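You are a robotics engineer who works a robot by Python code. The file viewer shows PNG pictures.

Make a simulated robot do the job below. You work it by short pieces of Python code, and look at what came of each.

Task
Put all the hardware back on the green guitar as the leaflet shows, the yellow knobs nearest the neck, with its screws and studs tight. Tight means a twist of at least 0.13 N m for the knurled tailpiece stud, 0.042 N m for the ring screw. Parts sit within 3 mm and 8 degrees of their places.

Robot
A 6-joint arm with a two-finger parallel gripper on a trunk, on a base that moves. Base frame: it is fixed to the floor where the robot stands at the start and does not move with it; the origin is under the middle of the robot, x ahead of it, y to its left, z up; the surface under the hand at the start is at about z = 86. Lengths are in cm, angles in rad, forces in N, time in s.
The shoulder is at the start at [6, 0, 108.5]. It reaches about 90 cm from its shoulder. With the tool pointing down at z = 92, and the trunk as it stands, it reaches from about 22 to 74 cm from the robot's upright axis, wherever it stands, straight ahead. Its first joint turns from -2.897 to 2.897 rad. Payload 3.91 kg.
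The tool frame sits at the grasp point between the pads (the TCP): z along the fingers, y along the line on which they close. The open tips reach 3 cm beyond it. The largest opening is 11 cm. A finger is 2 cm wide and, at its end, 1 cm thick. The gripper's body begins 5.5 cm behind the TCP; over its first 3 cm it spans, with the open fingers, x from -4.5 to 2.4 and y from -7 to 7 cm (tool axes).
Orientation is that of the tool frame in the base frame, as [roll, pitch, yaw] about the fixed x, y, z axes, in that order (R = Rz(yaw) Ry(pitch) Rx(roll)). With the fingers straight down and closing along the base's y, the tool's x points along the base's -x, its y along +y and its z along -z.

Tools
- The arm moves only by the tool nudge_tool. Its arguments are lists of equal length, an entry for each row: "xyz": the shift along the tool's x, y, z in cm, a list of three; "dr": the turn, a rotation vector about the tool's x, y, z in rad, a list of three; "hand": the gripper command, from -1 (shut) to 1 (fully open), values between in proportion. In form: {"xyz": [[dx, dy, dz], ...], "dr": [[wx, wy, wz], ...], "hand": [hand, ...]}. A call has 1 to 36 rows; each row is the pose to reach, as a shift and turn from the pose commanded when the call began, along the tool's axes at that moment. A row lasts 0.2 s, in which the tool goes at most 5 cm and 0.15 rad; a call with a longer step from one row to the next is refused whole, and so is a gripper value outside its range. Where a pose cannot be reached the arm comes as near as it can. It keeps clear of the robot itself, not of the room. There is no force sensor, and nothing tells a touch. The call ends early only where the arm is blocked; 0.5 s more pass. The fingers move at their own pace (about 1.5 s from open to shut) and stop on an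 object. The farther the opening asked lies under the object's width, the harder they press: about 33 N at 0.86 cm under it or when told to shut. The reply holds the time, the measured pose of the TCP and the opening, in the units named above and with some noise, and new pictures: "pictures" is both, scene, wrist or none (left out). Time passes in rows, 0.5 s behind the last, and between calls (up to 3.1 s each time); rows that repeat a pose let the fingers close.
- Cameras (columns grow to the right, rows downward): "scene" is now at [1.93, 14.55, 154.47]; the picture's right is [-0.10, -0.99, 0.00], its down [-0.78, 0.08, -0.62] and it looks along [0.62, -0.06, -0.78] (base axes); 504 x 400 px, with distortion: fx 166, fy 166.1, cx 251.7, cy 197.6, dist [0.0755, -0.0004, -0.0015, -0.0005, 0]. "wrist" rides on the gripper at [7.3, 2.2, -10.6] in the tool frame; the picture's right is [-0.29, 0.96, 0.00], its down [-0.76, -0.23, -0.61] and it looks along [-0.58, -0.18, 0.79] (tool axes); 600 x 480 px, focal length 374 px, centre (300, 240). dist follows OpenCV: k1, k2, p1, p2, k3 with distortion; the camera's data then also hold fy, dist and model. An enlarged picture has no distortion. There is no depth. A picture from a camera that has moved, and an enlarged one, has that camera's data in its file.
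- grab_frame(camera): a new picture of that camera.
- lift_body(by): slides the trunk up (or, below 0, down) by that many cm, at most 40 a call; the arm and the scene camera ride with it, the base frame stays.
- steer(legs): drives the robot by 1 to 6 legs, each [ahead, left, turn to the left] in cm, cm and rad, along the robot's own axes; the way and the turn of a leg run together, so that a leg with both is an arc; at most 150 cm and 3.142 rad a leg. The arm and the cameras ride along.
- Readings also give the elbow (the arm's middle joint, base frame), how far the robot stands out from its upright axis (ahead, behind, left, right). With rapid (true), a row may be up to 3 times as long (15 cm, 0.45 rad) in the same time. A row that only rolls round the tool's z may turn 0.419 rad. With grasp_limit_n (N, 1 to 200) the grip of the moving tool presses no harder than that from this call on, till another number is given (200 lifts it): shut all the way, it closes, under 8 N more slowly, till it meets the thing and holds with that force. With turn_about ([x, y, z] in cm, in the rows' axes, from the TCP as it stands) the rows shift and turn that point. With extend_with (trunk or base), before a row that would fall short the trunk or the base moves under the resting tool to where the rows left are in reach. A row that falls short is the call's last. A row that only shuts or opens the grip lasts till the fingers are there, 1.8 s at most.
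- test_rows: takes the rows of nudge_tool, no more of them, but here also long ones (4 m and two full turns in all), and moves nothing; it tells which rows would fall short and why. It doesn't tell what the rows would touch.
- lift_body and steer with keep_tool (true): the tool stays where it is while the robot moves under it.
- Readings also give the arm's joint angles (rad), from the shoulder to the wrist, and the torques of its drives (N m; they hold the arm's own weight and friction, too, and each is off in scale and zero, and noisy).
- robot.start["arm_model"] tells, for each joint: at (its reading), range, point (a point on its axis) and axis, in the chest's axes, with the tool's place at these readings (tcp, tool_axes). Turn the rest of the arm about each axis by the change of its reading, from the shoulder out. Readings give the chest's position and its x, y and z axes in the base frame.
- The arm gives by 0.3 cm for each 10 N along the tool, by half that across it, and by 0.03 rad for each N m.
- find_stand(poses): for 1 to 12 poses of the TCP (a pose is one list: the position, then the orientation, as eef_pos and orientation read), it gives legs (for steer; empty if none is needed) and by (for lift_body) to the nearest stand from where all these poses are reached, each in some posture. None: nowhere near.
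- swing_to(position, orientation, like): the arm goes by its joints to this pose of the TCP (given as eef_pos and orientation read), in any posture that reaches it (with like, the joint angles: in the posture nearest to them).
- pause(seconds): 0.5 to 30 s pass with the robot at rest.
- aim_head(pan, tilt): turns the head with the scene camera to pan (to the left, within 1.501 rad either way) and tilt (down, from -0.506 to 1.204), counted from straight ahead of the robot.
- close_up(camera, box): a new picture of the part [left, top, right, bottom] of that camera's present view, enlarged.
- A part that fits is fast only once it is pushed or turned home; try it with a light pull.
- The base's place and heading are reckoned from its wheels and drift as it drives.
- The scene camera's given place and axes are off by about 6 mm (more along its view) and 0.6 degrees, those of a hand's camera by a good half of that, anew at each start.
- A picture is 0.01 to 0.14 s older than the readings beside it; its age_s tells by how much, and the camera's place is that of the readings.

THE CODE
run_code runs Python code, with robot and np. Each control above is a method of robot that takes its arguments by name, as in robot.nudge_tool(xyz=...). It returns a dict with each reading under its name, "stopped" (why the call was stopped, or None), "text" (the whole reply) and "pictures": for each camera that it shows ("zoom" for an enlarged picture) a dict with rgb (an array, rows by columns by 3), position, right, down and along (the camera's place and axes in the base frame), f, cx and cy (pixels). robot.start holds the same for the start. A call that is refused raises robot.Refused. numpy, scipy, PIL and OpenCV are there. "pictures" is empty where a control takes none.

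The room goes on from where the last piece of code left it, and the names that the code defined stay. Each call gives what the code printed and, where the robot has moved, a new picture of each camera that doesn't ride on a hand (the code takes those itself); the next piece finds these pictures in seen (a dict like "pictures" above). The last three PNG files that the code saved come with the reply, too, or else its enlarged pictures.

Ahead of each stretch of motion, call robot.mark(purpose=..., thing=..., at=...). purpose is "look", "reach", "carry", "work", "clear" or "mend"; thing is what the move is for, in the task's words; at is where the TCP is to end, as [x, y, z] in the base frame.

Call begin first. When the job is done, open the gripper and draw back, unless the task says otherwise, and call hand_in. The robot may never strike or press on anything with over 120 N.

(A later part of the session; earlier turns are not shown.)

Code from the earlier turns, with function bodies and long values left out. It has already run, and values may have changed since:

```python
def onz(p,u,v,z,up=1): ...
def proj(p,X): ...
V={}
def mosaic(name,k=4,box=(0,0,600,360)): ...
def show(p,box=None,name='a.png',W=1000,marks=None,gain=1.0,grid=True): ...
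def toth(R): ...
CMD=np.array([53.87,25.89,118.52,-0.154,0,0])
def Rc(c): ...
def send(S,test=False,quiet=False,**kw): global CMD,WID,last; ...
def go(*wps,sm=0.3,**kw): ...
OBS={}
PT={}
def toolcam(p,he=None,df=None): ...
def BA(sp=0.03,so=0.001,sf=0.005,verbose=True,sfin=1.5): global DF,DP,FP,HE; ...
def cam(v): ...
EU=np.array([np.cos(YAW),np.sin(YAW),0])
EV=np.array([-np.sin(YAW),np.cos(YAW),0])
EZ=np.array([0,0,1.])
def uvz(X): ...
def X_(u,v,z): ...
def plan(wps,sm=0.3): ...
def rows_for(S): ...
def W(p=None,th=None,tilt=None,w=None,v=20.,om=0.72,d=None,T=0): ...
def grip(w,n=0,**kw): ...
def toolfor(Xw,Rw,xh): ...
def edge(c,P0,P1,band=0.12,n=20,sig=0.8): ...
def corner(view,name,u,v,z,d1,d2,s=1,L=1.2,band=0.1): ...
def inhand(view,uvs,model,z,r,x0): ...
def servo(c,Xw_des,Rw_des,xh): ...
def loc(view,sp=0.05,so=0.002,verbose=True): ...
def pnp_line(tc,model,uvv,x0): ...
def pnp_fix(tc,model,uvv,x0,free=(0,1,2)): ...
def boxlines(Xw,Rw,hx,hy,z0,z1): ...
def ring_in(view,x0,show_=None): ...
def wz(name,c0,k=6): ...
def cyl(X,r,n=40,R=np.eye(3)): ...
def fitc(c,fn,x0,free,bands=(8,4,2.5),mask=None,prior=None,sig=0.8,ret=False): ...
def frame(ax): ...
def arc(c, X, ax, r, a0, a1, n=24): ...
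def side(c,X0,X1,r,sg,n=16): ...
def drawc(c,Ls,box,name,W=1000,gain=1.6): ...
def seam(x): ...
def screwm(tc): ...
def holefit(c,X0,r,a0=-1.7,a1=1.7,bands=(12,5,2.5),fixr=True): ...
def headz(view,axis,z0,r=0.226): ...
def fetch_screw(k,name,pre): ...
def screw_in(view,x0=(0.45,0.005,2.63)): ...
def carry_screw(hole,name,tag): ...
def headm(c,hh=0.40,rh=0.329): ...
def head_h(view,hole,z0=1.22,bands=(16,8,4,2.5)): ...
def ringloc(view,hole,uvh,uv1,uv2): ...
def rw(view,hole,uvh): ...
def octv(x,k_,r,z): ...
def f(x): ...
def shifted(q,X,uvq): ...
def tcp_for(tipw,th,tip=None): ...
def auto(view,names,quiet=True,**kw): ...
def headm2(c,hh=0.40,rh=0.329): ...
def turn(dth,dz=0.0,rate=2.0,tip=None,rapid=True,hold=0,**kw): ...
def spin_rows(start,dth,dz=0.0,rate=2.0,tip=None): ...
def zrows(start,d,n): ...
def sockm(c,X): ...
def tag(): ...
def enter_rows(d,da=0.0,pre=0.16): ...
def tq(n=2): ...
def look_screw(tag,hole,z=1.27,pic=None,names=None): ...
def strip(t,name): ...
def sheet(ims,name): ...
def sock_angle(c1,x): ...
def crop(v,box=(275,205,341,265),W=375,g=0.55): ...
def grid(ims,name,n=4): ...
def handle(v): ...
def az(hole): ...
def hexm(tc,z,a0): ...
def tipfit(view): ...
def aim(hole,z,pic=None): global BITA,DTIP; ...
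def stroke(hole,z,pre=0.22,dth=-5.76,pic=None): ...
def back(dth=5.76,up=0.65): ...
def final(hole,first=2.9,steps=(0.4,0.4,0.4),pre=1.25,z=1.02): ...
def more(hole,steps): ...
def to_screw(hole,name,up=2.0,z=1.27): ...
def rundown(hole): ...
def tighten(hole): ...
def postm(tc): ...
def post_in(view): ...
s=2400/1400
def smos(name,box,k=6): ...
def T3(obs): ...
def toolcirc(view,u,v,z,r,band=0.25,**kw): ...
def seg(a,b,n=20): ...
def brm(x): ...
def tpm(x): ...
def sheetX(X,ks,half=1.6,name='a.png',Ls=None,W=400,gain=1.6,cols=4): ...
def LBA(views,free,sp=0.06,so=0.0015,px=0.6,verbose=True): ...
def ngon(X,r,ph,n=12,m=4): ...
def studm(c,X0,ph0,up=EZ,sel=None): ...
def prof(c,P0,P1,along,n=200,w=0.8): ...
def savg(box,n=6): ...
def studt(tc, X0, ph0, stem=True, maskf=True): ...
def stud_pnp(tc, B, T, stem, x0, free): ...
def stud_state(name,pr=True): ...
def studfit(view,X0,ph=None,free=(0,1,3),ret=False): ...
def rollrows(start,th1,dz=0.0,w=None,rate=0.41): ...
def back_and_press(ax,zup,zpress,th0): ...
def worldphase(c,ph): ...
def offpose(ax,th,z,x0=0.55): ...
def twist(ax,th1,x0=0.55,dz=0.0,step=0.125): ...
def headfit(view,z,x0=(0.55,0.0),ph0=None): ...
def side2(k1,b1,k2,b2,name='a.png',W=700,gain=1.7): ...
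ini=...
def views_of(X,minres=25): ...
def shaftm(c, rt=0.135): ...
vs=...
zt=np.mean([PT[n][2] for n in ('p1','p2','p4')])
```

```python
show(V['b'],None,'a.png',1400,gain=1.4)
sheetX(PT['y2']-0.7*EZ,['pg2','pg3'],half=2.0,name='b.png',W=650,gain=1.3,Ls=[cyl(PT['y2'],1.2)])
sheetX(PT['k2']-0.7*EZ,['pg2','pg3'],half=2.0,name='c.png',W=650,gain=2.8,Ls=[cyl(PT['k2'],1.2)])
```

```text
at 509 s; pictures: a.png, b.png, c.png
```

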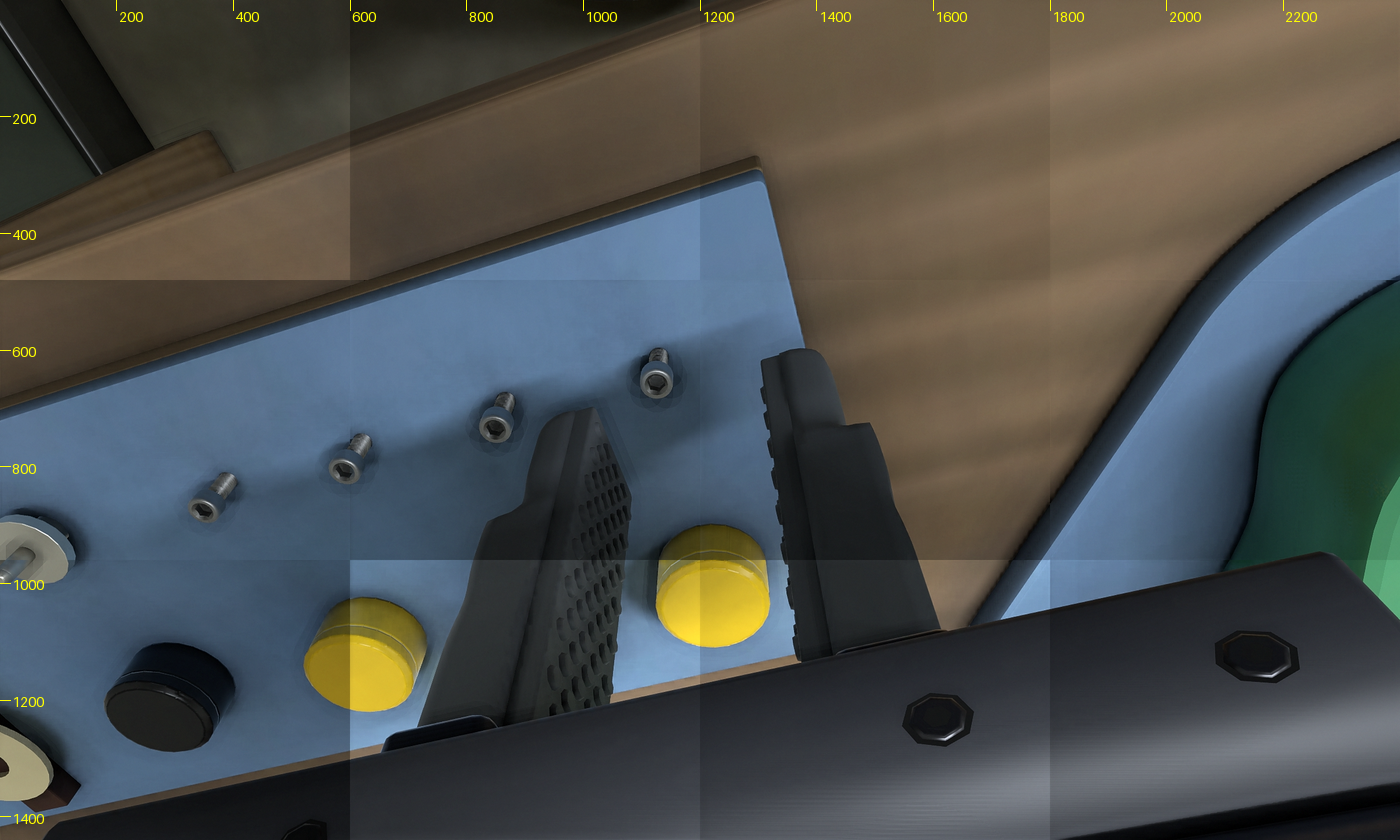

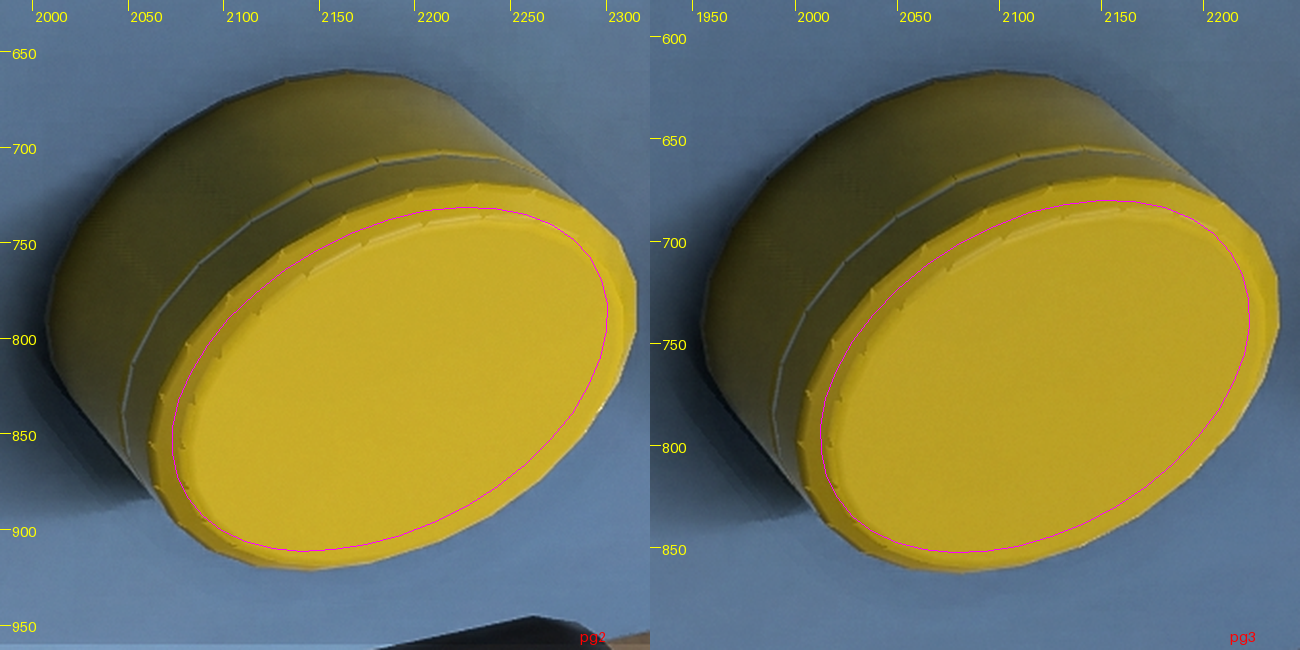

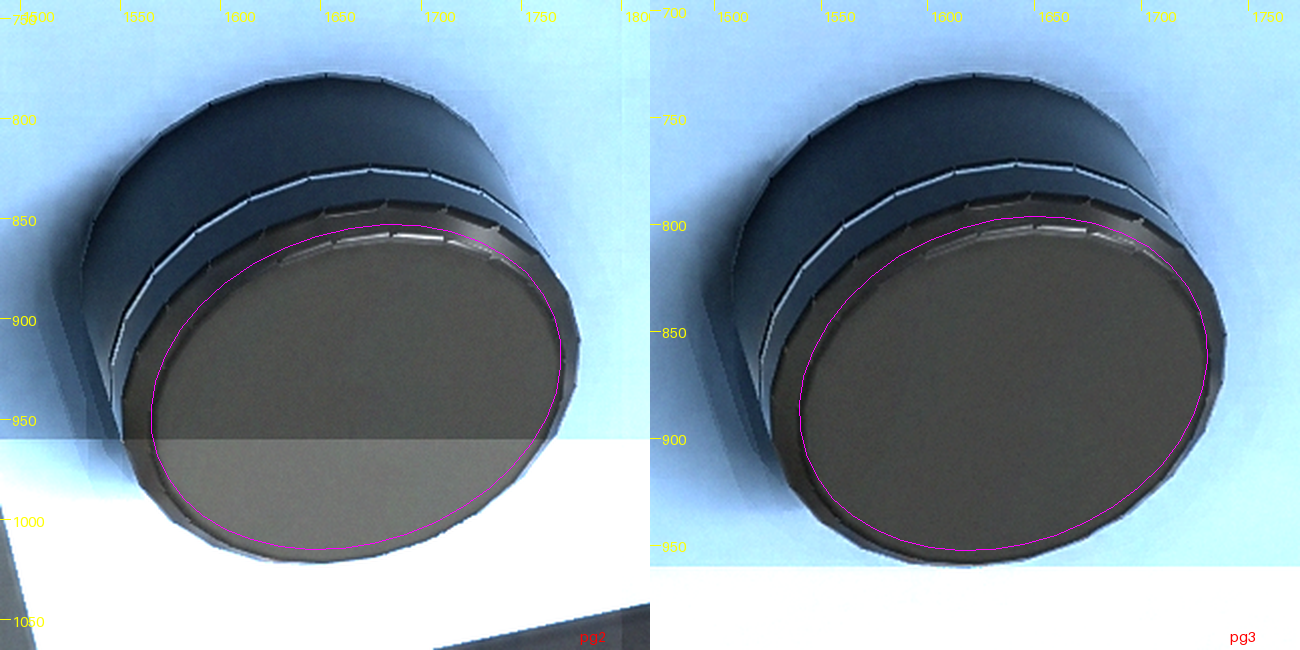

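```python
def knobm(c,up=EZ,a_far=1.4,a_near=1.4,seam=True):
    # x: top(3), r, H, seam depth, chamfer
    def fn(x):
        X=np.array(x[:3]); L=[arc(c,X-x[4]*up,up,x[3],-a_near,a_near,30),arc(c,X-x[6]*up,up,x[3],np.pi-a_far,np.pi+a_far,30)]
        if seam: L.append(arc(c,X-x[6]*up,up,x[3],-1.0,1.0,20))
        return L
    return fn
for n,k in (('y2','pg2'),('y2','pg3'),('k2','pg2'),('k2','pg3'),('y1','b'),('y2','b'),('k2','b')):
    c=cam(k); x,e=fitc(c,knobm(c),[*PT[n][:2],89.5,1.345,1.6,0.5,0.13],[0,1,3,4],bands=(10,5,2.5)); print(n,k,uvz(x[:3]),x[3:],round(e,2)); OBS[(k,n+'t')]=proj(c,x[:3])
for n in ('y2t','k2t'):
    X,res=T3([(k[0],OBS[k]) for k in OBS if k[1]==n]); print(n,uvz(X),res)
print(uvz(onz(cam('pg3'),1395*s,440*s,88.5)))
```

```text
y2 pg2 [45.875 16.919 89.5  ] [1.346 1.565 0.5   0.13 ] 0.32
y2 pg3 [45.877 16.924 89.5  ] [1.345 1.563 0.5   0.13 ] 0.24
k2 pg2 [45.746 11.07  89.5  ] [1.344 1.533 0.5   0.13 ] 0.25
k2 pg3 [45.748 11.069 89.5  ] [1.341 1.539 0.5   0.13 ] 0.28
y1 b [46.24  26.064 89.5  ] [1.349 1.547 0.5   0.13 ] 0.28
y2 b [45.873 16.899 89.5  ] [1.348 1.556 0.5   0.13 ] 0.35
k2 b [45.779 11.041 89.5  ] [1.328 1.602 0.5   0.13 ] 0.51
y2t [45.861 16.912 89.517] [array([ 0.2, -0. ]), array([-0.3, -0.1]), array([0. , 0.1])]
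k2t [45.748 11.069 89.513] [array([0.1, 0.8]), array([0.2, 0.6]), array([-0.2, -1.1])]
[47.297 20.701 88.5  ]
at 509 s; pictures: none, as the robot has not moved
```

```python
def knob_reach(Xk,name,thing,via=None):
    G=np.r_[Xk[:2],91.3]+0.07*EU+0.08*EV
    robot.mark(purpose='reach',thing=thing,at=list(G))
    wps=[W(p=via,th=-0.156,w=3.4,v=22)] if via is not None else []
    go(*wps,W(p=G+5.0*EZ,th=-0.156,w=3.4,v=22),W(p=G+2.2*EZ,v=10))
    mosaic(name,4,(0,0,600,360)); c=cam(name)
    x,e=fitc(c,knobm(c,a_far=0.6),[*Xk[:2],89.51,1.345,1.555,0.5,0.13],[0,1],bands=(16,8,4,2.5))
    xt=c['toolR'].T@(x[:3]-c['tool']); print(uvz(x[:3]),round(e,2),'in tool',xt)
    u=proj(c,x[:3]); drawc(c,knobm(c,a_far=0.6)(x),(u[0]-220,u[1]-240,u[0]+220,u[1]+200),'b.png',W=800)
    return xt
xt=knob_reach(X_(46.24,26.06,89.51),'kn0','first yellow knob',via=X_(47.5,40,97.6))
show(V['kn0'],None,'a.png',1400,gain=1.4)
```

```text
t 511.9 cmd [49.809 18.627 93.5   -0.156  0.     0.   ] err [-0.119 -0.007 -0.02 ] [-0.001  0.001 -0.002] w 3.35 q [0.108, 0.443, 0.0, 2.056, 0.0, 0.641, -0.103] tq [-0.96, -9.4, 0.26, -4.35, 0.04, -0.06, 0.05] zc 108.41  
[46.268 26.057 89.51 ] 0.43 in tool [-0.018  0.053  3.816]
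at 512 s; pictures: scene, b.png, a.png
```

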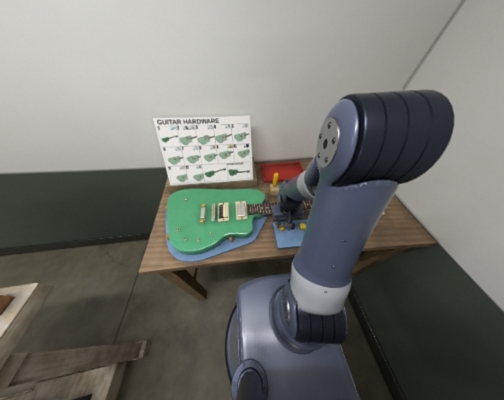

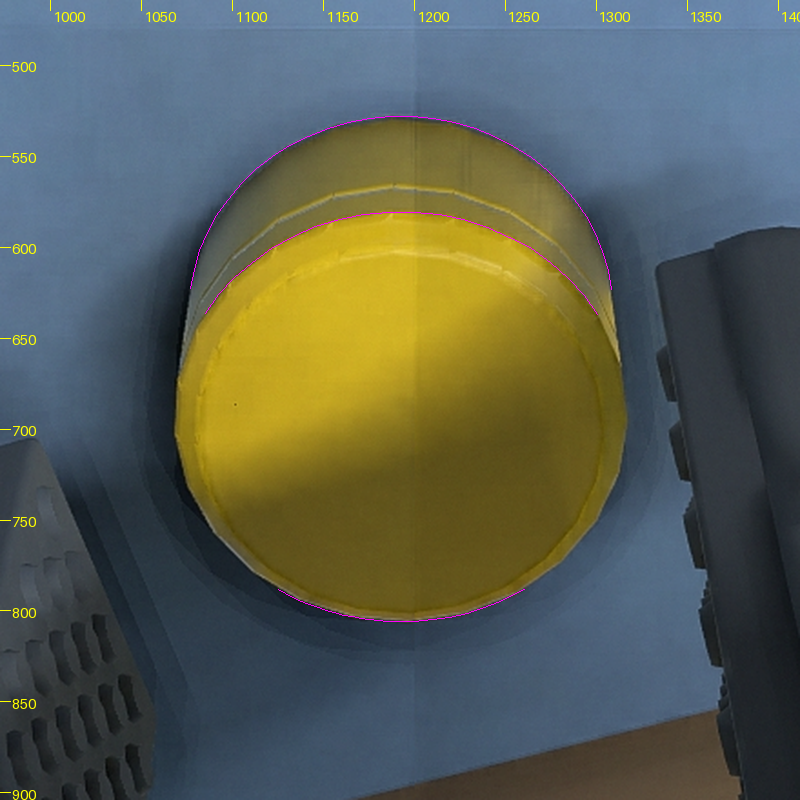

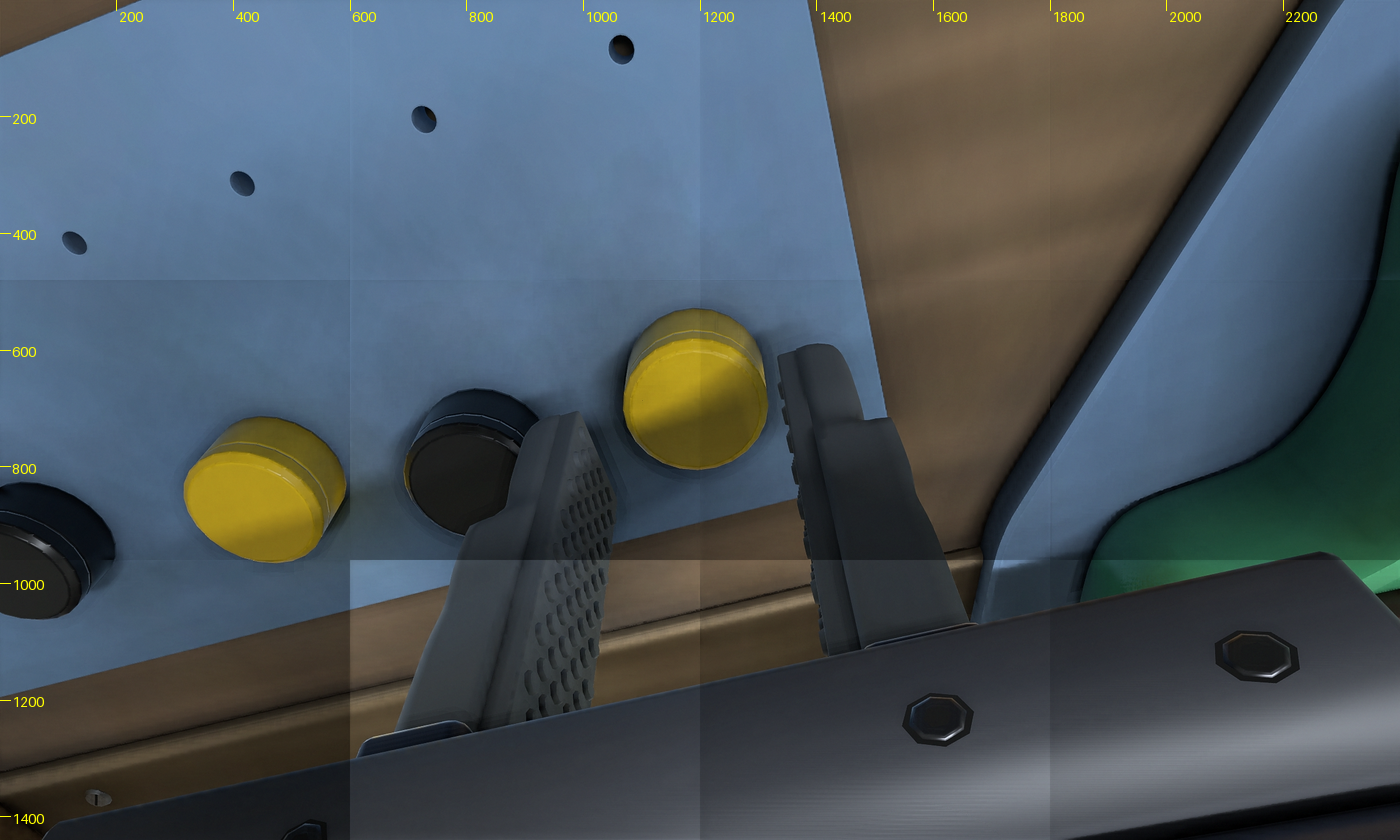

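```python
c=cam('kn0'); X0=onz(c,466*s,482*s,89.51)
x,e=fitc(c,knobm(c,a_far=0.3,a_near=0.8),[*X0,1.345,1.555,0.5,0.13],[0,1],bands=(12,6,3),mask=lambda U:U[:,0]<860); PT['k1']=x[:3].copy(); print('k1',uvz(x[:3]),e)
x,e=fitc(c,knobm(c),[*PT['y2'][:2],89.51,1.345,1.555,0.5,0.13],[0,1],bands=(12,6,3)); print('y2',uvz(x[:3]),e)
def knob_in(view,pr=True):
    tc=toolcam(V[view]); up=-EZ
    def fn(x):
        X=np.array(x[:3]); ax=np.array([x[3],x[4],1.]); ax/=np.linalg.norm(ax)
        return [arc(tc,X+1.555*ax,ax,1.345,-1.0,0.75,30),arc(tc,X+0.13*ax,ax,1.345,np.pi-0.65,np.pi+0.9,30),arc(tc,X+0.13*ax,ax,1.345,-1.2,0.7,30)]
    x,e=fitc(tc,fn,[0,0.013,1.72,0,0],[0,1],bands=(14,7,3))
    x1,e1=fitc(tc,fn,[x[0],0.013,1.72,0,0],[0,2],bands=(4,2.5))
    x2,e2=fitc(tc,fn,x,[0,1,2],bands=(3,2))
    if pr: print('in hand',x[:3],round(e,2),'| y fixed',x1[:3],round(e1,2),'| free',x2[:3],round(e2,2))
    return x,fn,tc
def knob_take(xt,shaft,thing,name):
    G=CMD[:3]+Rc(CMD)@np.array([xt[0],xt[1]-0.013,xt[2]-1.72])
    go(W(p=G,v=6))
    grip(0.0,1,grasp_limit_n=200)
    P=PT[shaft]+0.07*EU+0.10*EV; P[2]=PT[shaft][2]+0.35+3.28+0.06
    robot.mark(purpose='carry',thing=thing,at=list(P-1.5*EZ))
    go(W(p=G+2.0*EZ,v=8))
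    mosaic(name,4,(150,0,450,240)); x,fn,tc=knob_in(name); drawc(tc,fn(x),(380,540,820,960),'b.png',W=700)
    return P,x
P,xk=knob_take(xt,'p3','first yellow knob','kn1')
```

```text
k1 [46.59  21.461 89.51 ] 0.36805574821410514
y2 [45.88  16.943 89.51 ] 0.32740244211029135
t 512.9 cmd [49.833 18.665 91.404 -0.156  0.     0.   ] err [ 0.087  0.205 -0.064] [-0.002  0.001 -0.002] w 3.35 q [0.103, 0.508, 0.0, 2.063, 0.0, 0.571, -0.099] tq [-0.96, -10.33, 0.31, -3.8, 0.01, -0.06, 0.04] zc 108.41  
t 513.6 cmd [49.833 18.665 91.404 -0.156  0.     0.   ] err [-0.003 -0.095 -0.104] [-0.002  0.    -0.   ] w 2.59 q [0.105, 0.508, 0.0, 2.065, -0.002, 0.569, -0.099] tq [-0.57, -10.21, 0.23, -3.6, 0.01, 0.05, 0.05] zc 108.41  
t 514.5 cmd [49.833 18.665 93.404 -0.156  0.     0.   ] err [-0.003  0.035 -0.084] [-0.001  0.001 -0.002] w 2.59 q [0.105, 0.447, 0.0, 2.054, 0.0, 0.639, -0.101] tq [-0.41, -9.25, 0.18, -4.53, 0.06, 0.06, 0.0] zc 108.41  
in hand [0.007 0.018 1.72 ] 0.26 | y fixed [0.004 0.013 1.726] 0.27 | free [0.014 0.022 1.706] 0.28
at 515 s; pictures: scene, b.png
```

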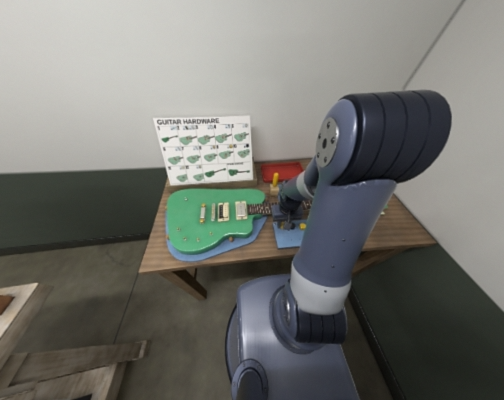

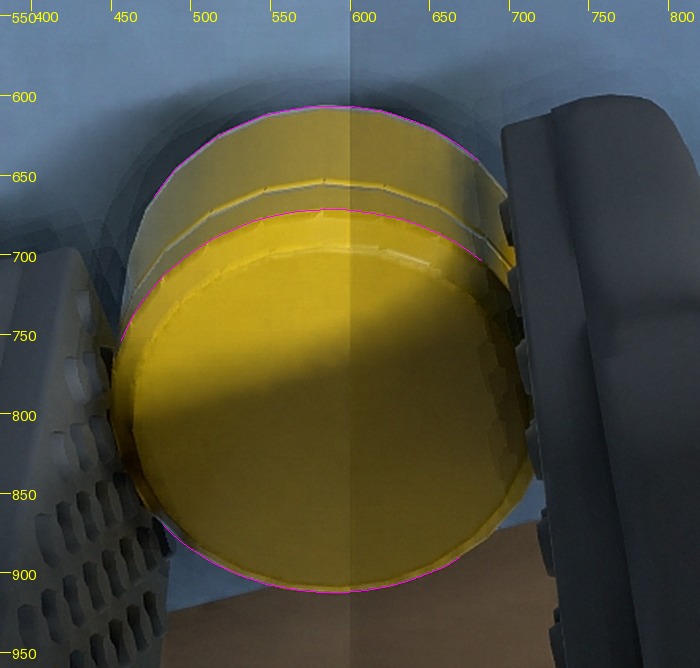

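```python
def knob_hover(P,name,v0):
    go(W(p=X_(46.0,v0+2.5,97.2),v=18),W(p=X_(45.3,max(v0+8,40),98.4),v=22),W(p=P+1.7*EZ-2*EV,v=22),W(p=P+0.9*EZ,v=12),W(p=P,v=5))
    mosaic(name,4,(0,0,600,360)); show(V[name],None,'a.png',1400,gain=1.4)
knob_hover(P,'kn2',26)
c=cam('kn2')
for n in ('p1','p2','p4','bu2','zb5','zb11'): print(n,proj(c,PT[n])/s)
```

```text
t 517.5 cmd [51.931 53.953 96.745 -0.156  0.     0.   ] err [ 0.049  0.117 -0.115] [-0.002  0.    -0.   ] w 2.59 q [-0.864, 0.583, 0.0, 1.66, -0.002, 0.897, 0.869] tq [-0.43, -13.61, 0.24, -5.61, 0.01, 0.06, 0.02] zc 108.5  
p1 [1164.218  549.343]
p2 [985.365 395.663]
p4 [485.833 564.978]
bu2 [752.781 690.9  ]
zb5 [414.34  830.838]
zb11 [478.268 818.669]
at 517 s; pictures: scene, a.png
```

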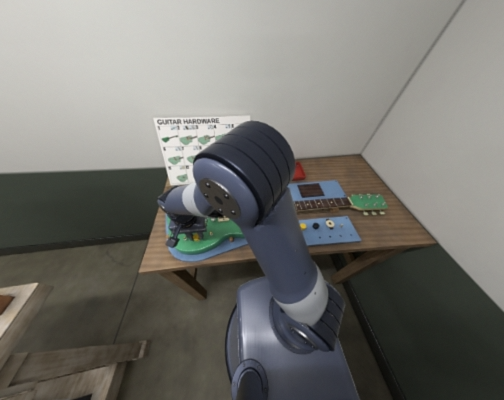

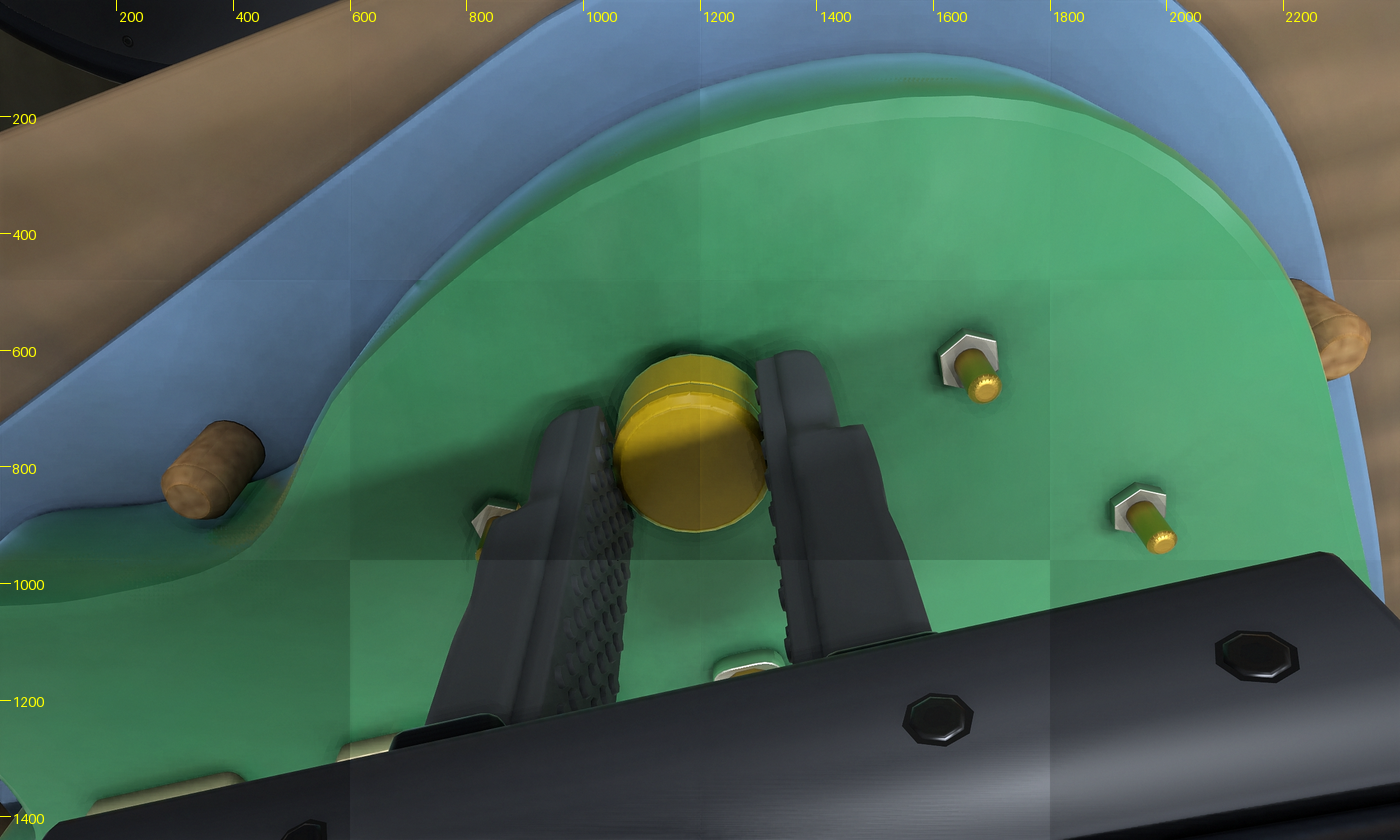

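```python
def shaft_obs(view,names):
    c=cam(view)
    for n in names:
        x,e=fitc(c,shaftm(c),[*PT[n],0.295,1.238,0.14],[0,1],bands=(16,8,4,2.5))
        print(' ',n,(uvz(x[:3])-uvz(PT[n]))[:2],round(e,2))
        if e<0.45: OBS[(view,n)]=proj(c,x[:3])
def hexa(X,r,ph): a=ph+np.arange(7)*np.pi/3; return np.c_[np.cos(a),np.sin(a),0*a]*r+X
shaft_obs('kn2',['p1','p2']); c=loc('kn2',sp=0.08)
x,fn,tc=knob_in('kn2')
Kb=c['tool']+c['toolR']@(x[:3]+1.555*EZ); print('knob bottom',uvz(Kb),'shaft',uvz(PT['p3']),'tool',uvz(c['tool']),toth(c['toolR']))
# p4 nut vertices from sk6
c6=cam('sk6'); vv=[onz(c6,*q,91.82) for q in ((517,466),(564,453),(609,490),(607,537))]
print([ (np.linalg.norm((v-PT['p4'])[:2]).round(3),np.arctan2(*(v-PT['p4'])[1::-1]).round(2)) for v in vv])
drawc(c,[np.array(vv),cyl(PT['p4']-1.238*EZ,0.295)],(770,820,910,980),'b.png',W=600)
```

```text
p1 [-0.052  0.019] 0.24
  p2 [-0.044  0.038] 0.35
loc kn2 2 dp [ 0.018 -0.048  0.038] [ 0.053 -0.162  1.036] res [ 0.2 -0.1 -0.2  0.2]
in hand [0.001 0.018 1.72 ] 0.2 | y fixed [0.003 0.013 1.72 ] 0.23 | free [0.015 0.024 1.692] 0.2
knob bottom [42.917 61.327 93.279] shaft [42.848 61.267 93.055] tool [42.913 61.319 96.554] [-0.16  -0.003 -0.001]
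[(np.float64(0.584), np.float64(2.99)), (np.float64(0.592), np.float64(1.95)), (np.float64(0.584), np.float64(0.92)), (np.float64(0.572), np.float64(-0.11))]
at 517 s; pictures: b.png
```

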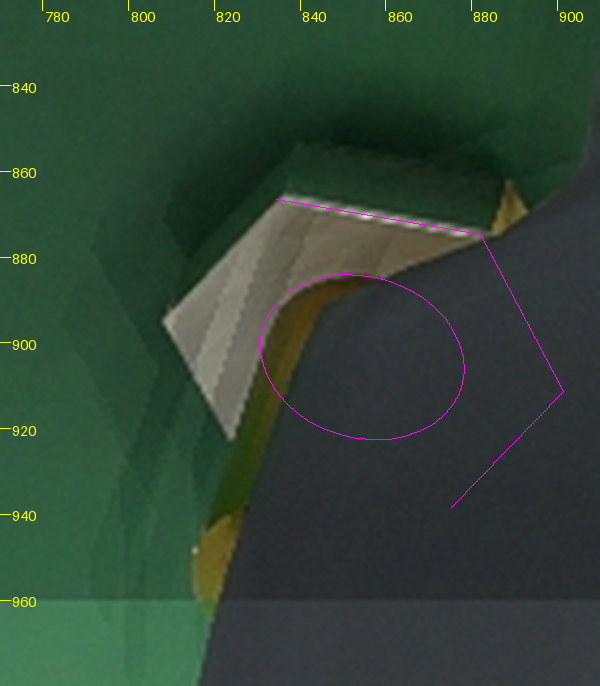

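```python
P=CMD[:3]-0.06*EU-0.055*EV
go(W(p=P-0.15*EZ,v=2),W(p=P-0.9*EZ,v=2))
def knob_check(name,shafts,shaft):
    mosaic(name,4,(0,0,600,360)); shaft_obs(name,shafts); c=loc(name,sp=0.08,verbose=False)
    x,fn,tc=knob_in(name,pr=True)
    Kb=c['tool']+c['toolR']@(x[:3]+1.555*EZ); print('knob bottom',uvz(Kb),'shaft',uvz(PT[shaft]),'tool',uvz(c['tool']),'cmd',uvz(CMD[:3])); return Kb
Kb=knob_check('kn3',['p1','p2'],'p3')
show(V['kn3'],(980,540,1420,960),'b.png',600)
```

```text
t 518.5 cmd [51.863 53.908 95.845 -0.156  0.     0.   ] err [0.157 0.032 0.025] [-0.001  0.    -0.   ] w 2.59 q [-0.864, 0.6, 0.0, 1.669, -0.002, 0.874, 0.869] tq [0.23, -13.31, 0.35, -5.5, 0.04, -0.16, -0.01] zc 108.5  
  p1 [0.104 0.05 ] 0.2
  p2 [0.064 0.033] 0.34
in hand [0.001 0.017 1.72 ] 0.17 | y fixed [0.005 0.013 1.715] 0.22 | free [0.016 0.023 1.689] 0.17
knob bottom [42.883 61.267 92.421] shaft [42.848 61.267 93.055] tool [42.882 61.258 95.696] cmd [42.858 61.312 95.845]
at 518 s; pictures: scene, b.png
```

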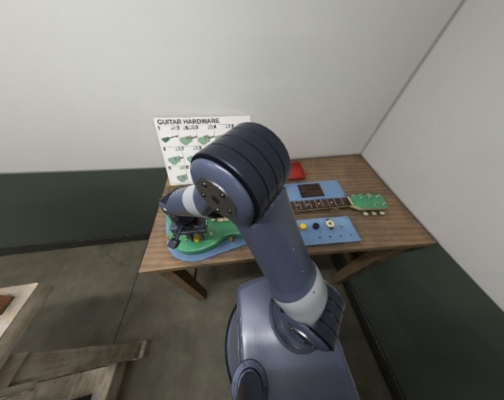

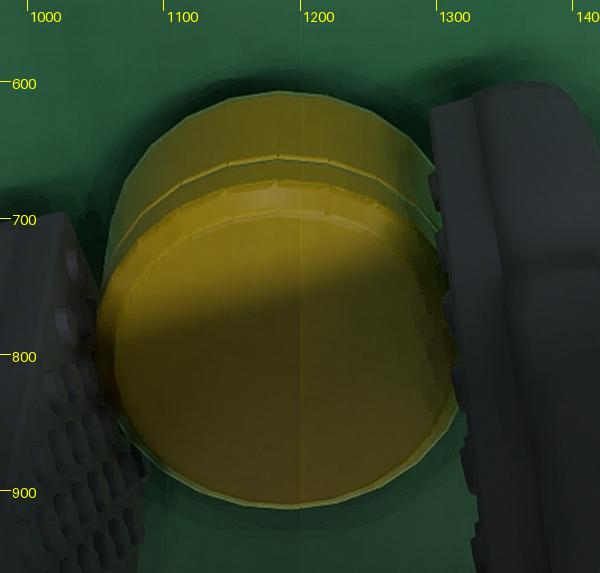

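```python
robot.mark(purpose='work',thing='first yellow knob',at=list(P-1.7*EZ))
go(W(p=P-1.7*EZ,v=2))
Kb=knob_check('kn4',['p1','p2'],'p3')
show(V['kn4'],(980,540,1420,960),'b.png',600)
```

```text
t 519.4 cmd [51.863 53.908 95.045 -0.156  0.     0.   ] err [0.057 0.052 0.385] [-0.002  0.    -0.002] w 2.59 q [-0.866, 0.611, 0.0, 1.672, -0.002, 0.859, 0.871] tq [0.14, -9.55, 0.3, -3.96, 0.03, -0.27, -0.02] zc 108.52  
  p1 [-0.181 -0.073] 0.44
  p2 [0.025 0.04 ] 0.33
in hand [0.001 0.016 1.72 ] 0.17 | y fixed [0.007 0.013 1.71 ] 0.24 | free [0.018 0.023 1.686] 0.18
knob bottom [42.554 61.158 92.387] shaft [42.848 61.267 93.055] tool [42.537 61.139 95.662] cmd [42.858 61.312 95.045]
at 519 s; pictures: scene, b.png
```

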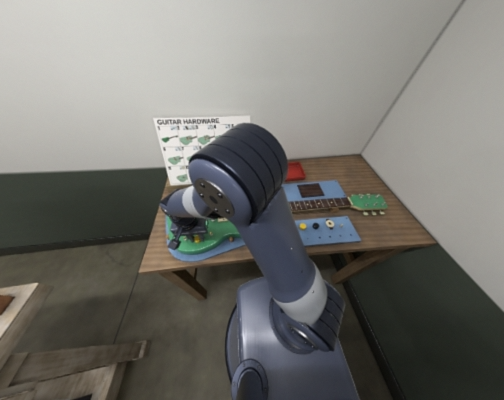

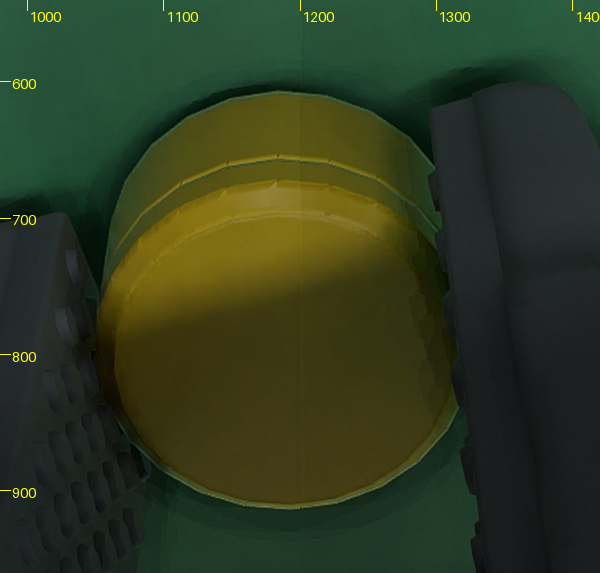

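```python
OBS.pop(('kn4','p1')); DP.pop('kn4')
c=loc('kn4',sp=0.05); shaft_obs('kn4',['p1','p2']); c=loc('kn4',sp=0.08)
x,fn,tc=knob_in('kn4'); Kb=c['tool']+c['toolR']@(x[:3]+1.555*EZ); print('knob bottom',uvz(Kb))
drawc(c,shaftm(c)([*PT['p1'],0.295,1.238,0.14])+shaftm(c)([*PT['p2'],0.295,1.238,0.14]),(1550,560,2150,1060),'a.png',W=1000,gain=1.3)
```

```text
loc kn4 1 dp [-0.018 -0.032 -0.016] [-0.233  0.11   0.051] res [-0.1 -0. ]
  p1 [ 0.015 -0.004] 0.1
  p2 [0.002 0.001] 0.26
loc kn4 2 dp [-0.011 -0.032 -0.024] [-0.252  0.323  1.163] res [-0.2  0.2  0.2 -0.2]
in hand [0.001 0.016 1.72 ] 0.17 | y fixed [0.007 0.013 1.71 ] 0.24 | free [0.018 0.023 1.686] 0.18
knob bottom [42.861 61.264 91.924]
at 519 s; pictures: a.png
```

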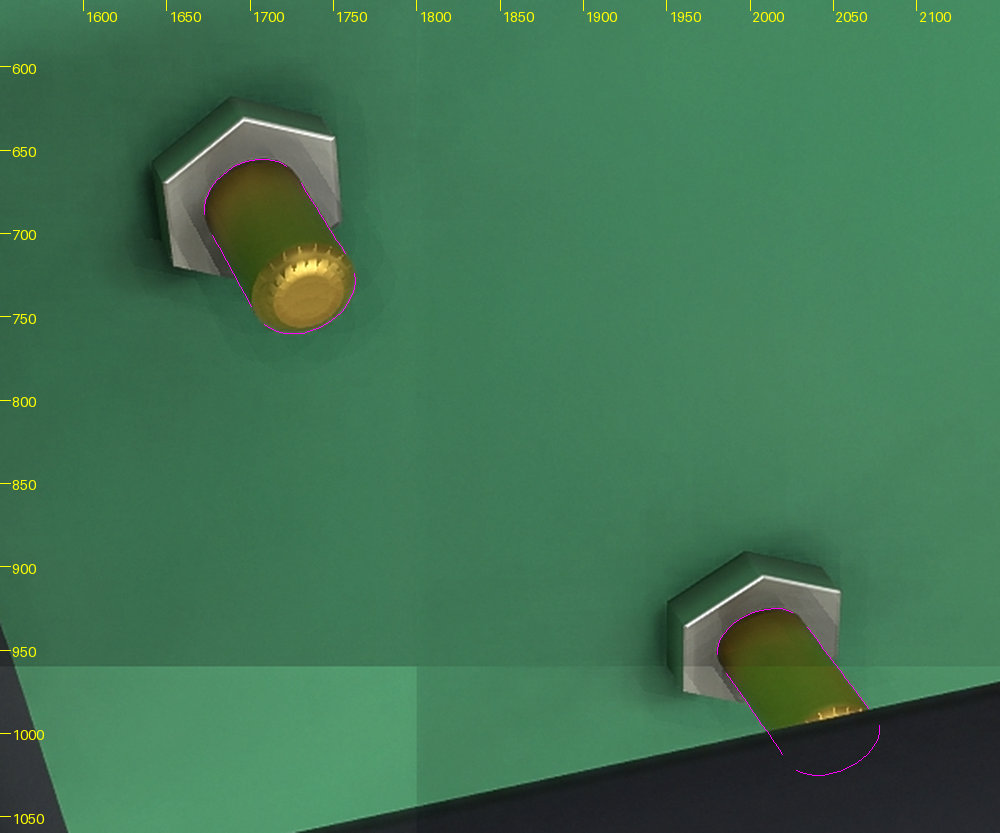

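```python
go(W(p=np.r_[P[:2],95.55],v=2))
def shaft_obs(view,names):
    c=cam(view)
    def mask(U):
        p=V[view]; uu=(U[:,0]-p['cx'])*1497.5/p['f']+1200; vv=(U[:,1]-p['cy'])*1497.5/p['f']+960
        return vv<1425-0.2115*uu-18
    for n in names:
        x,e=fitc(c,shaftm(c),[*PT[n],0.295,1.238,0.14],[0,1],bands=(14,8,4,2.5),mask=mask)
        print(' ',n,(uvz(x[:3])-uvz(PT[n]))[:2],round(e,2))
        if e<0.42: OBS[(view,n)]=proj(c,x[:3])
Kb=knob_check('kn5',['p1','p2'],'p3')
print(OBS[('kn4','p2')],OBS[('kn5','p2')])
```

```text
t 520.7 cmd [51.863 53.908 95.55  -0.156  0.     0.   ] err [ 0.047  0.052 -0.07 ] [-0.001  0.002 -0.   ] w 2.59 q [-0.864, 0.606, 0.0, 1.674, 0.0, 0.86, 0.867] tq [1.01, -15.31, 0.21, -5.51, -0.36, 0.44, 0.0] zc 108.49  
  p1 [-0.141 -0.062] 0.32
  p2 [0.038 0.025] 0.25
in hand [0.    0.017 1.72 ] 0.17 | y fixed [0.005 0.013 1.714] 0.22 | free [0.017 0.024 1.687] 0.17
knob bottom [42.555 61.168 92.414] shaft [42.848 61.267 93.055] tool [42.541 61.143 95.689] cmd [42.858 61.312 95.55 ]
[1736.473  740.655] [1734.476  739.335]
at 521 s; pictures: scene, 1575_zoom.png, 1576_zoom.png, 1577_zoom.png
```

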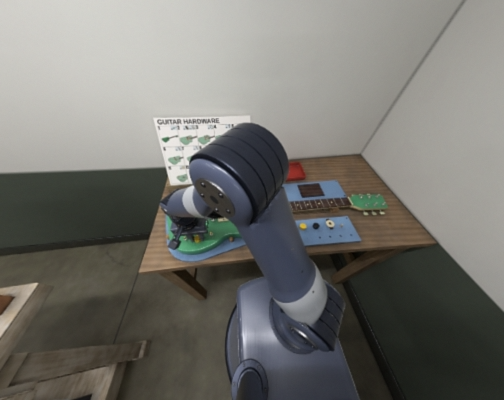

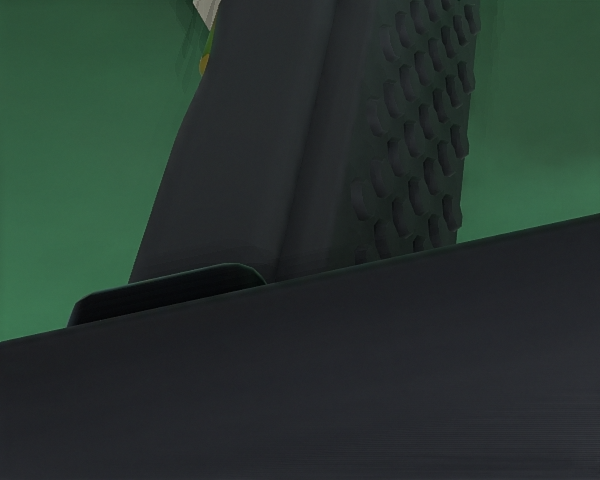

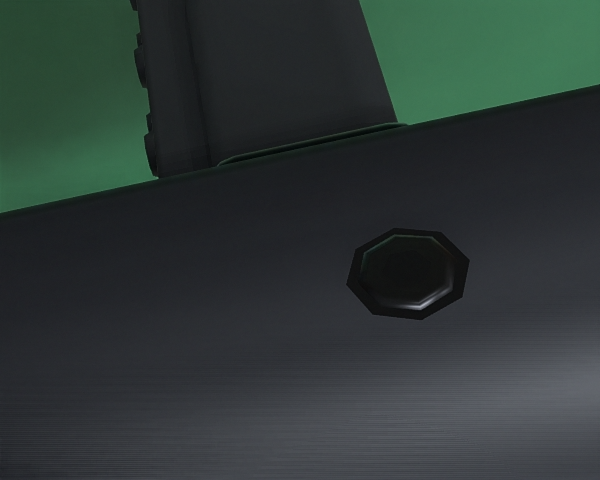

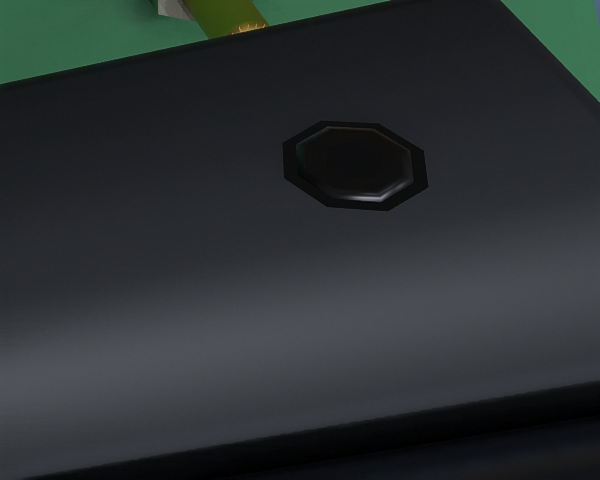

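```python
OBS.pop(('kn5','p1'),None); DP.pop('kn5')
def knob_release(P,thing,name,z0=95.25):
    robot.mark(purpose='clear',thing=thing,at=list(np.r_[P[:2],98.0]))
    send([np.r_[P[:2],z0,CMD[3:],0.0]]+[np.r_[P[:2],z0,CMD[3:],3.4]]*2)
    go(W(p=np.r_[P[:2],98.0],v=10))
    mosaic(name,4,(0,0,600,360)); show(V[name],None,'c.png',1200,gain=1.4)
knob_release(P,'first yellow knob','kn6')
xt=knob_reach(X_(45.87,16.92,89.51),'ky0','second yellow knob',via=X_(45.5,34,97.6))
```

```text
t 521.6 cmd [51.863 53.908 95.25  -0.156  0.     0.   ] err [ 0.077 -0.018 -0.06 ] [-0.002  0.002 -0.   ] w 3.43 q [-0.862, 0.609, 0.0, 1.677, 0.0, 0.853, 0.867] tq [-0.73, -13.24, 0.24, -5.81, 0.03, 0.06, 0.08] zc 108.5  
t 522.6 cmd [51.863 53.908 98.    -0.156  0.     0.   ] err [-0.143 -0.108 -0.04 ] [-0.002  0.001 -0.002] w 3.43 q [-0.864, 0.555, 0.0, 1.656, 0.0, 0.929, 0.867] tq [-0.24, -13.06, 0.17, -5.77, -0.01, 0.0, 0.01] zc 108.5  
t 526.5 cmd [48.023  9.656 93.5   -0.156  0.     0.   ] err [ 0.087 -0.046  0.09 ] [-0.001  0.002 -0.   ] w 3.43 q [0.391, 0.476, 0.0, 1.993, 0.002, 0.672, -0.389] tq [-0.52, -10.39, 0.32, -4.51, 0.06, 0.0, 0.0] zc 108.46  
[45.835 16.924 89.51 ] 0.29 in tool [-0.018 -0.001  3.976]
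at 526 s; pictures: scene, c.png, b.png
```

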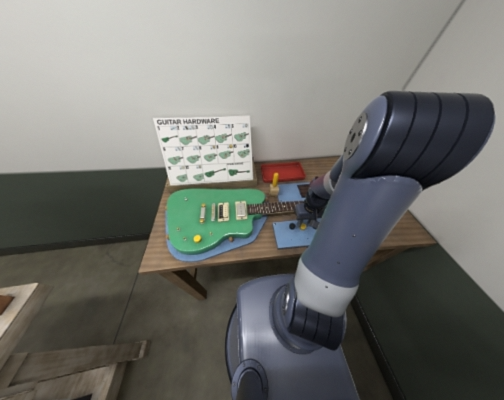

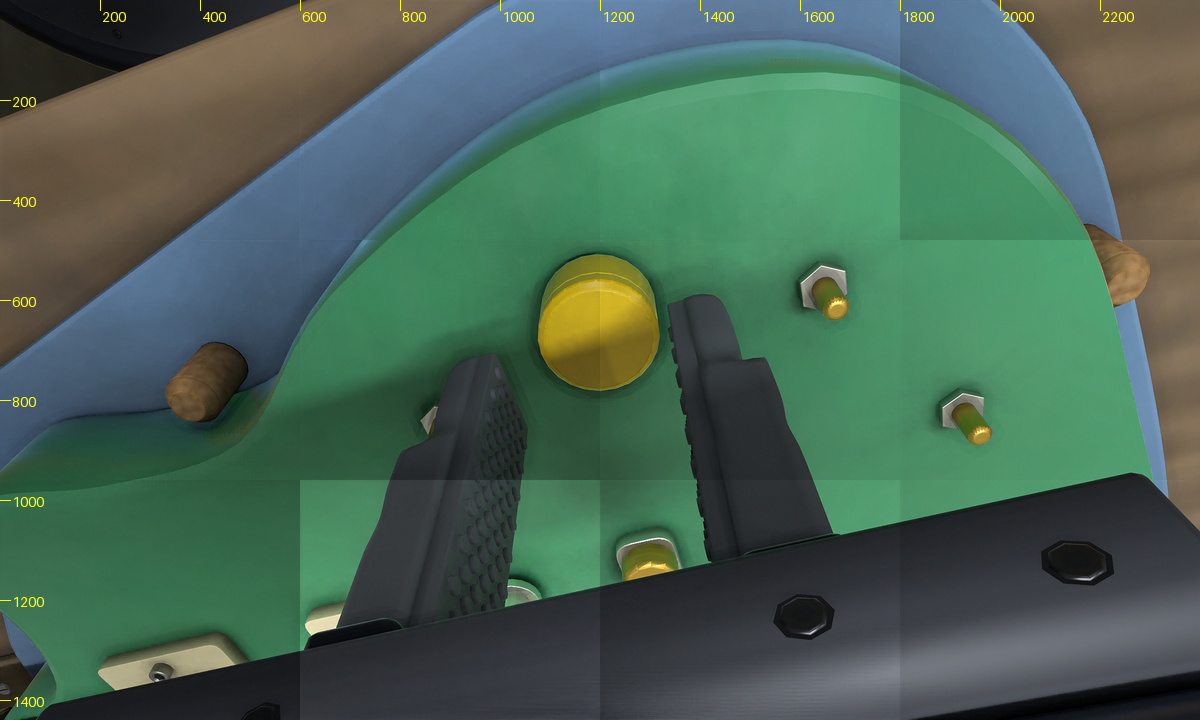

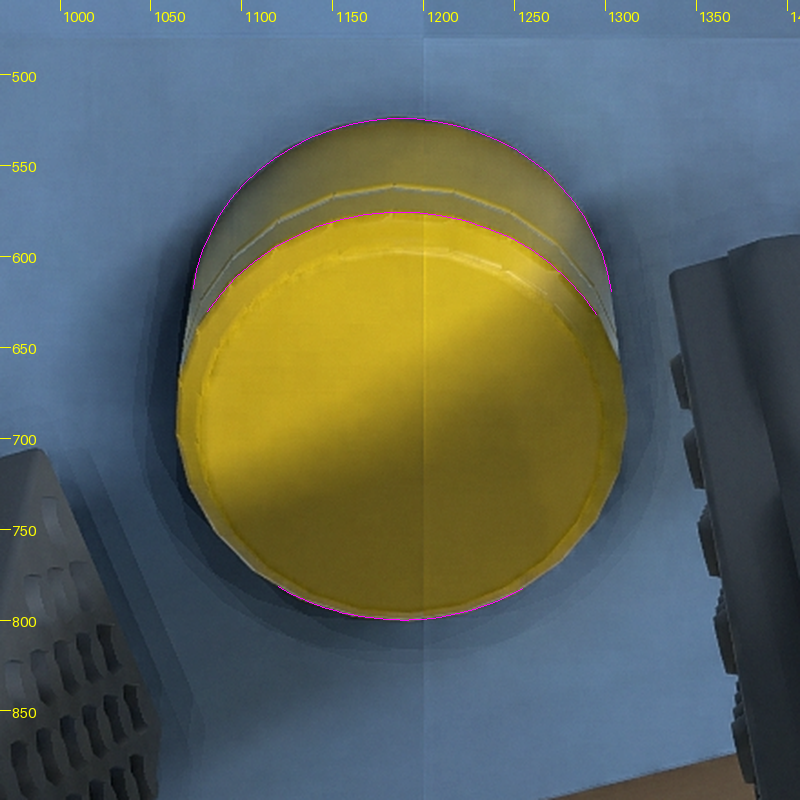

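```python
shaft_obs('kn6',['p1','p2']); c=loc('kn6',sp=0.08)
x,e=fitc(c,knobm(c),[*PT['p3'][:2],93.48,1.345,1.555,0.5,0.13],[0,1],bands=(10,5,2.5)); print('knob on p3',uvz(x[:3]),e); PT['kb3']=x[:3].copy()
x,e=fitc(c,knobm(c),x,[0,1,2],bands=(4,2.5)); print('free',uvz(x[:3]),e)
xt[2]=3.92; xt[0]+=0.02
P,xk=knob_take(xt,'p4','second yellow knob','ky1')
P=P-0.05*EU-0.03*EV
knob_hover(P,'ky2',17)
```

```text
p1 [-0.1    0.061] 0.25
  p2 [-0.088  0.065] 0.42
loc kn6 1 dp [ 0.056 -0.079  0.028] [-0.081 -0.279 -0.552] res [-0.   0.1]
knob on p3 [42.867 61.265 93.48 ] 0.3797657503056181
free [42.841 61.272 93.537] 0.19195372470800795
t 527.5 cmd [48.019  9.642 91.3   -0.156  0.     0.   ] err [-0.169 -0.092  0.05 ] [-0.002  0.004 -0.001] w 3.43 q [0.393, 0.539, 0.0, 2.004, 0.002, 0.599, -0.391] tq [-0.26, -11.4, 0.29, -3.86, 0.04, -0.01, -0.01] zc 108.46  
t 528.3 cmd [48.019  9.642 91.3   -0.156  0.     0.   ] err [-0.219 -0.072  0.04 ] [-0.002  0.002 -0.   ] w 2.58 q [0.393, 0.539, 0.0, 2.005, 0.002, 0.597, -0.391] tq [-0.59, -11.06, 0.32, -3.64, 0.04, 0.05, 0.04] zc 108.46  
t 529.3 cmd [48.019  9.642 93.3   -0.156  0.     0.   ] err [-0.039 -0.102  0.02 ] [-0.002  0.002 -0.   ] w 2.58 q [0.393, 0.482, 0.0, 1.993, 0.002, 0.667, -0.389] tq [-0.54, -10.29, 0.32, -4.46, 0.05, 0.04, 0.01] zc 108.46  
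in hand [-0.056  0.013  1.72 ] 0.33 | y fixed [-0.057  0.013  1.722] 0.33 | free [-0.058  0.012  1.725] 0.33
t 532.9 cmd [53.063 48.781 96.745 -0.156  0.     0.   ] err [-0.063 -0.051 -0.155] [-0.001  0.002 -0.   ] w 2.58 q [-0.745, 0.536, 0.0, 1.742, 0.0, 0.864, 0.749] tq [-0.49, -12.91, 0.28, -5.32, 0.07, -0.03, 0.0] zc 108.41
at 533 s; pictures: scene, b.png, a.png
```

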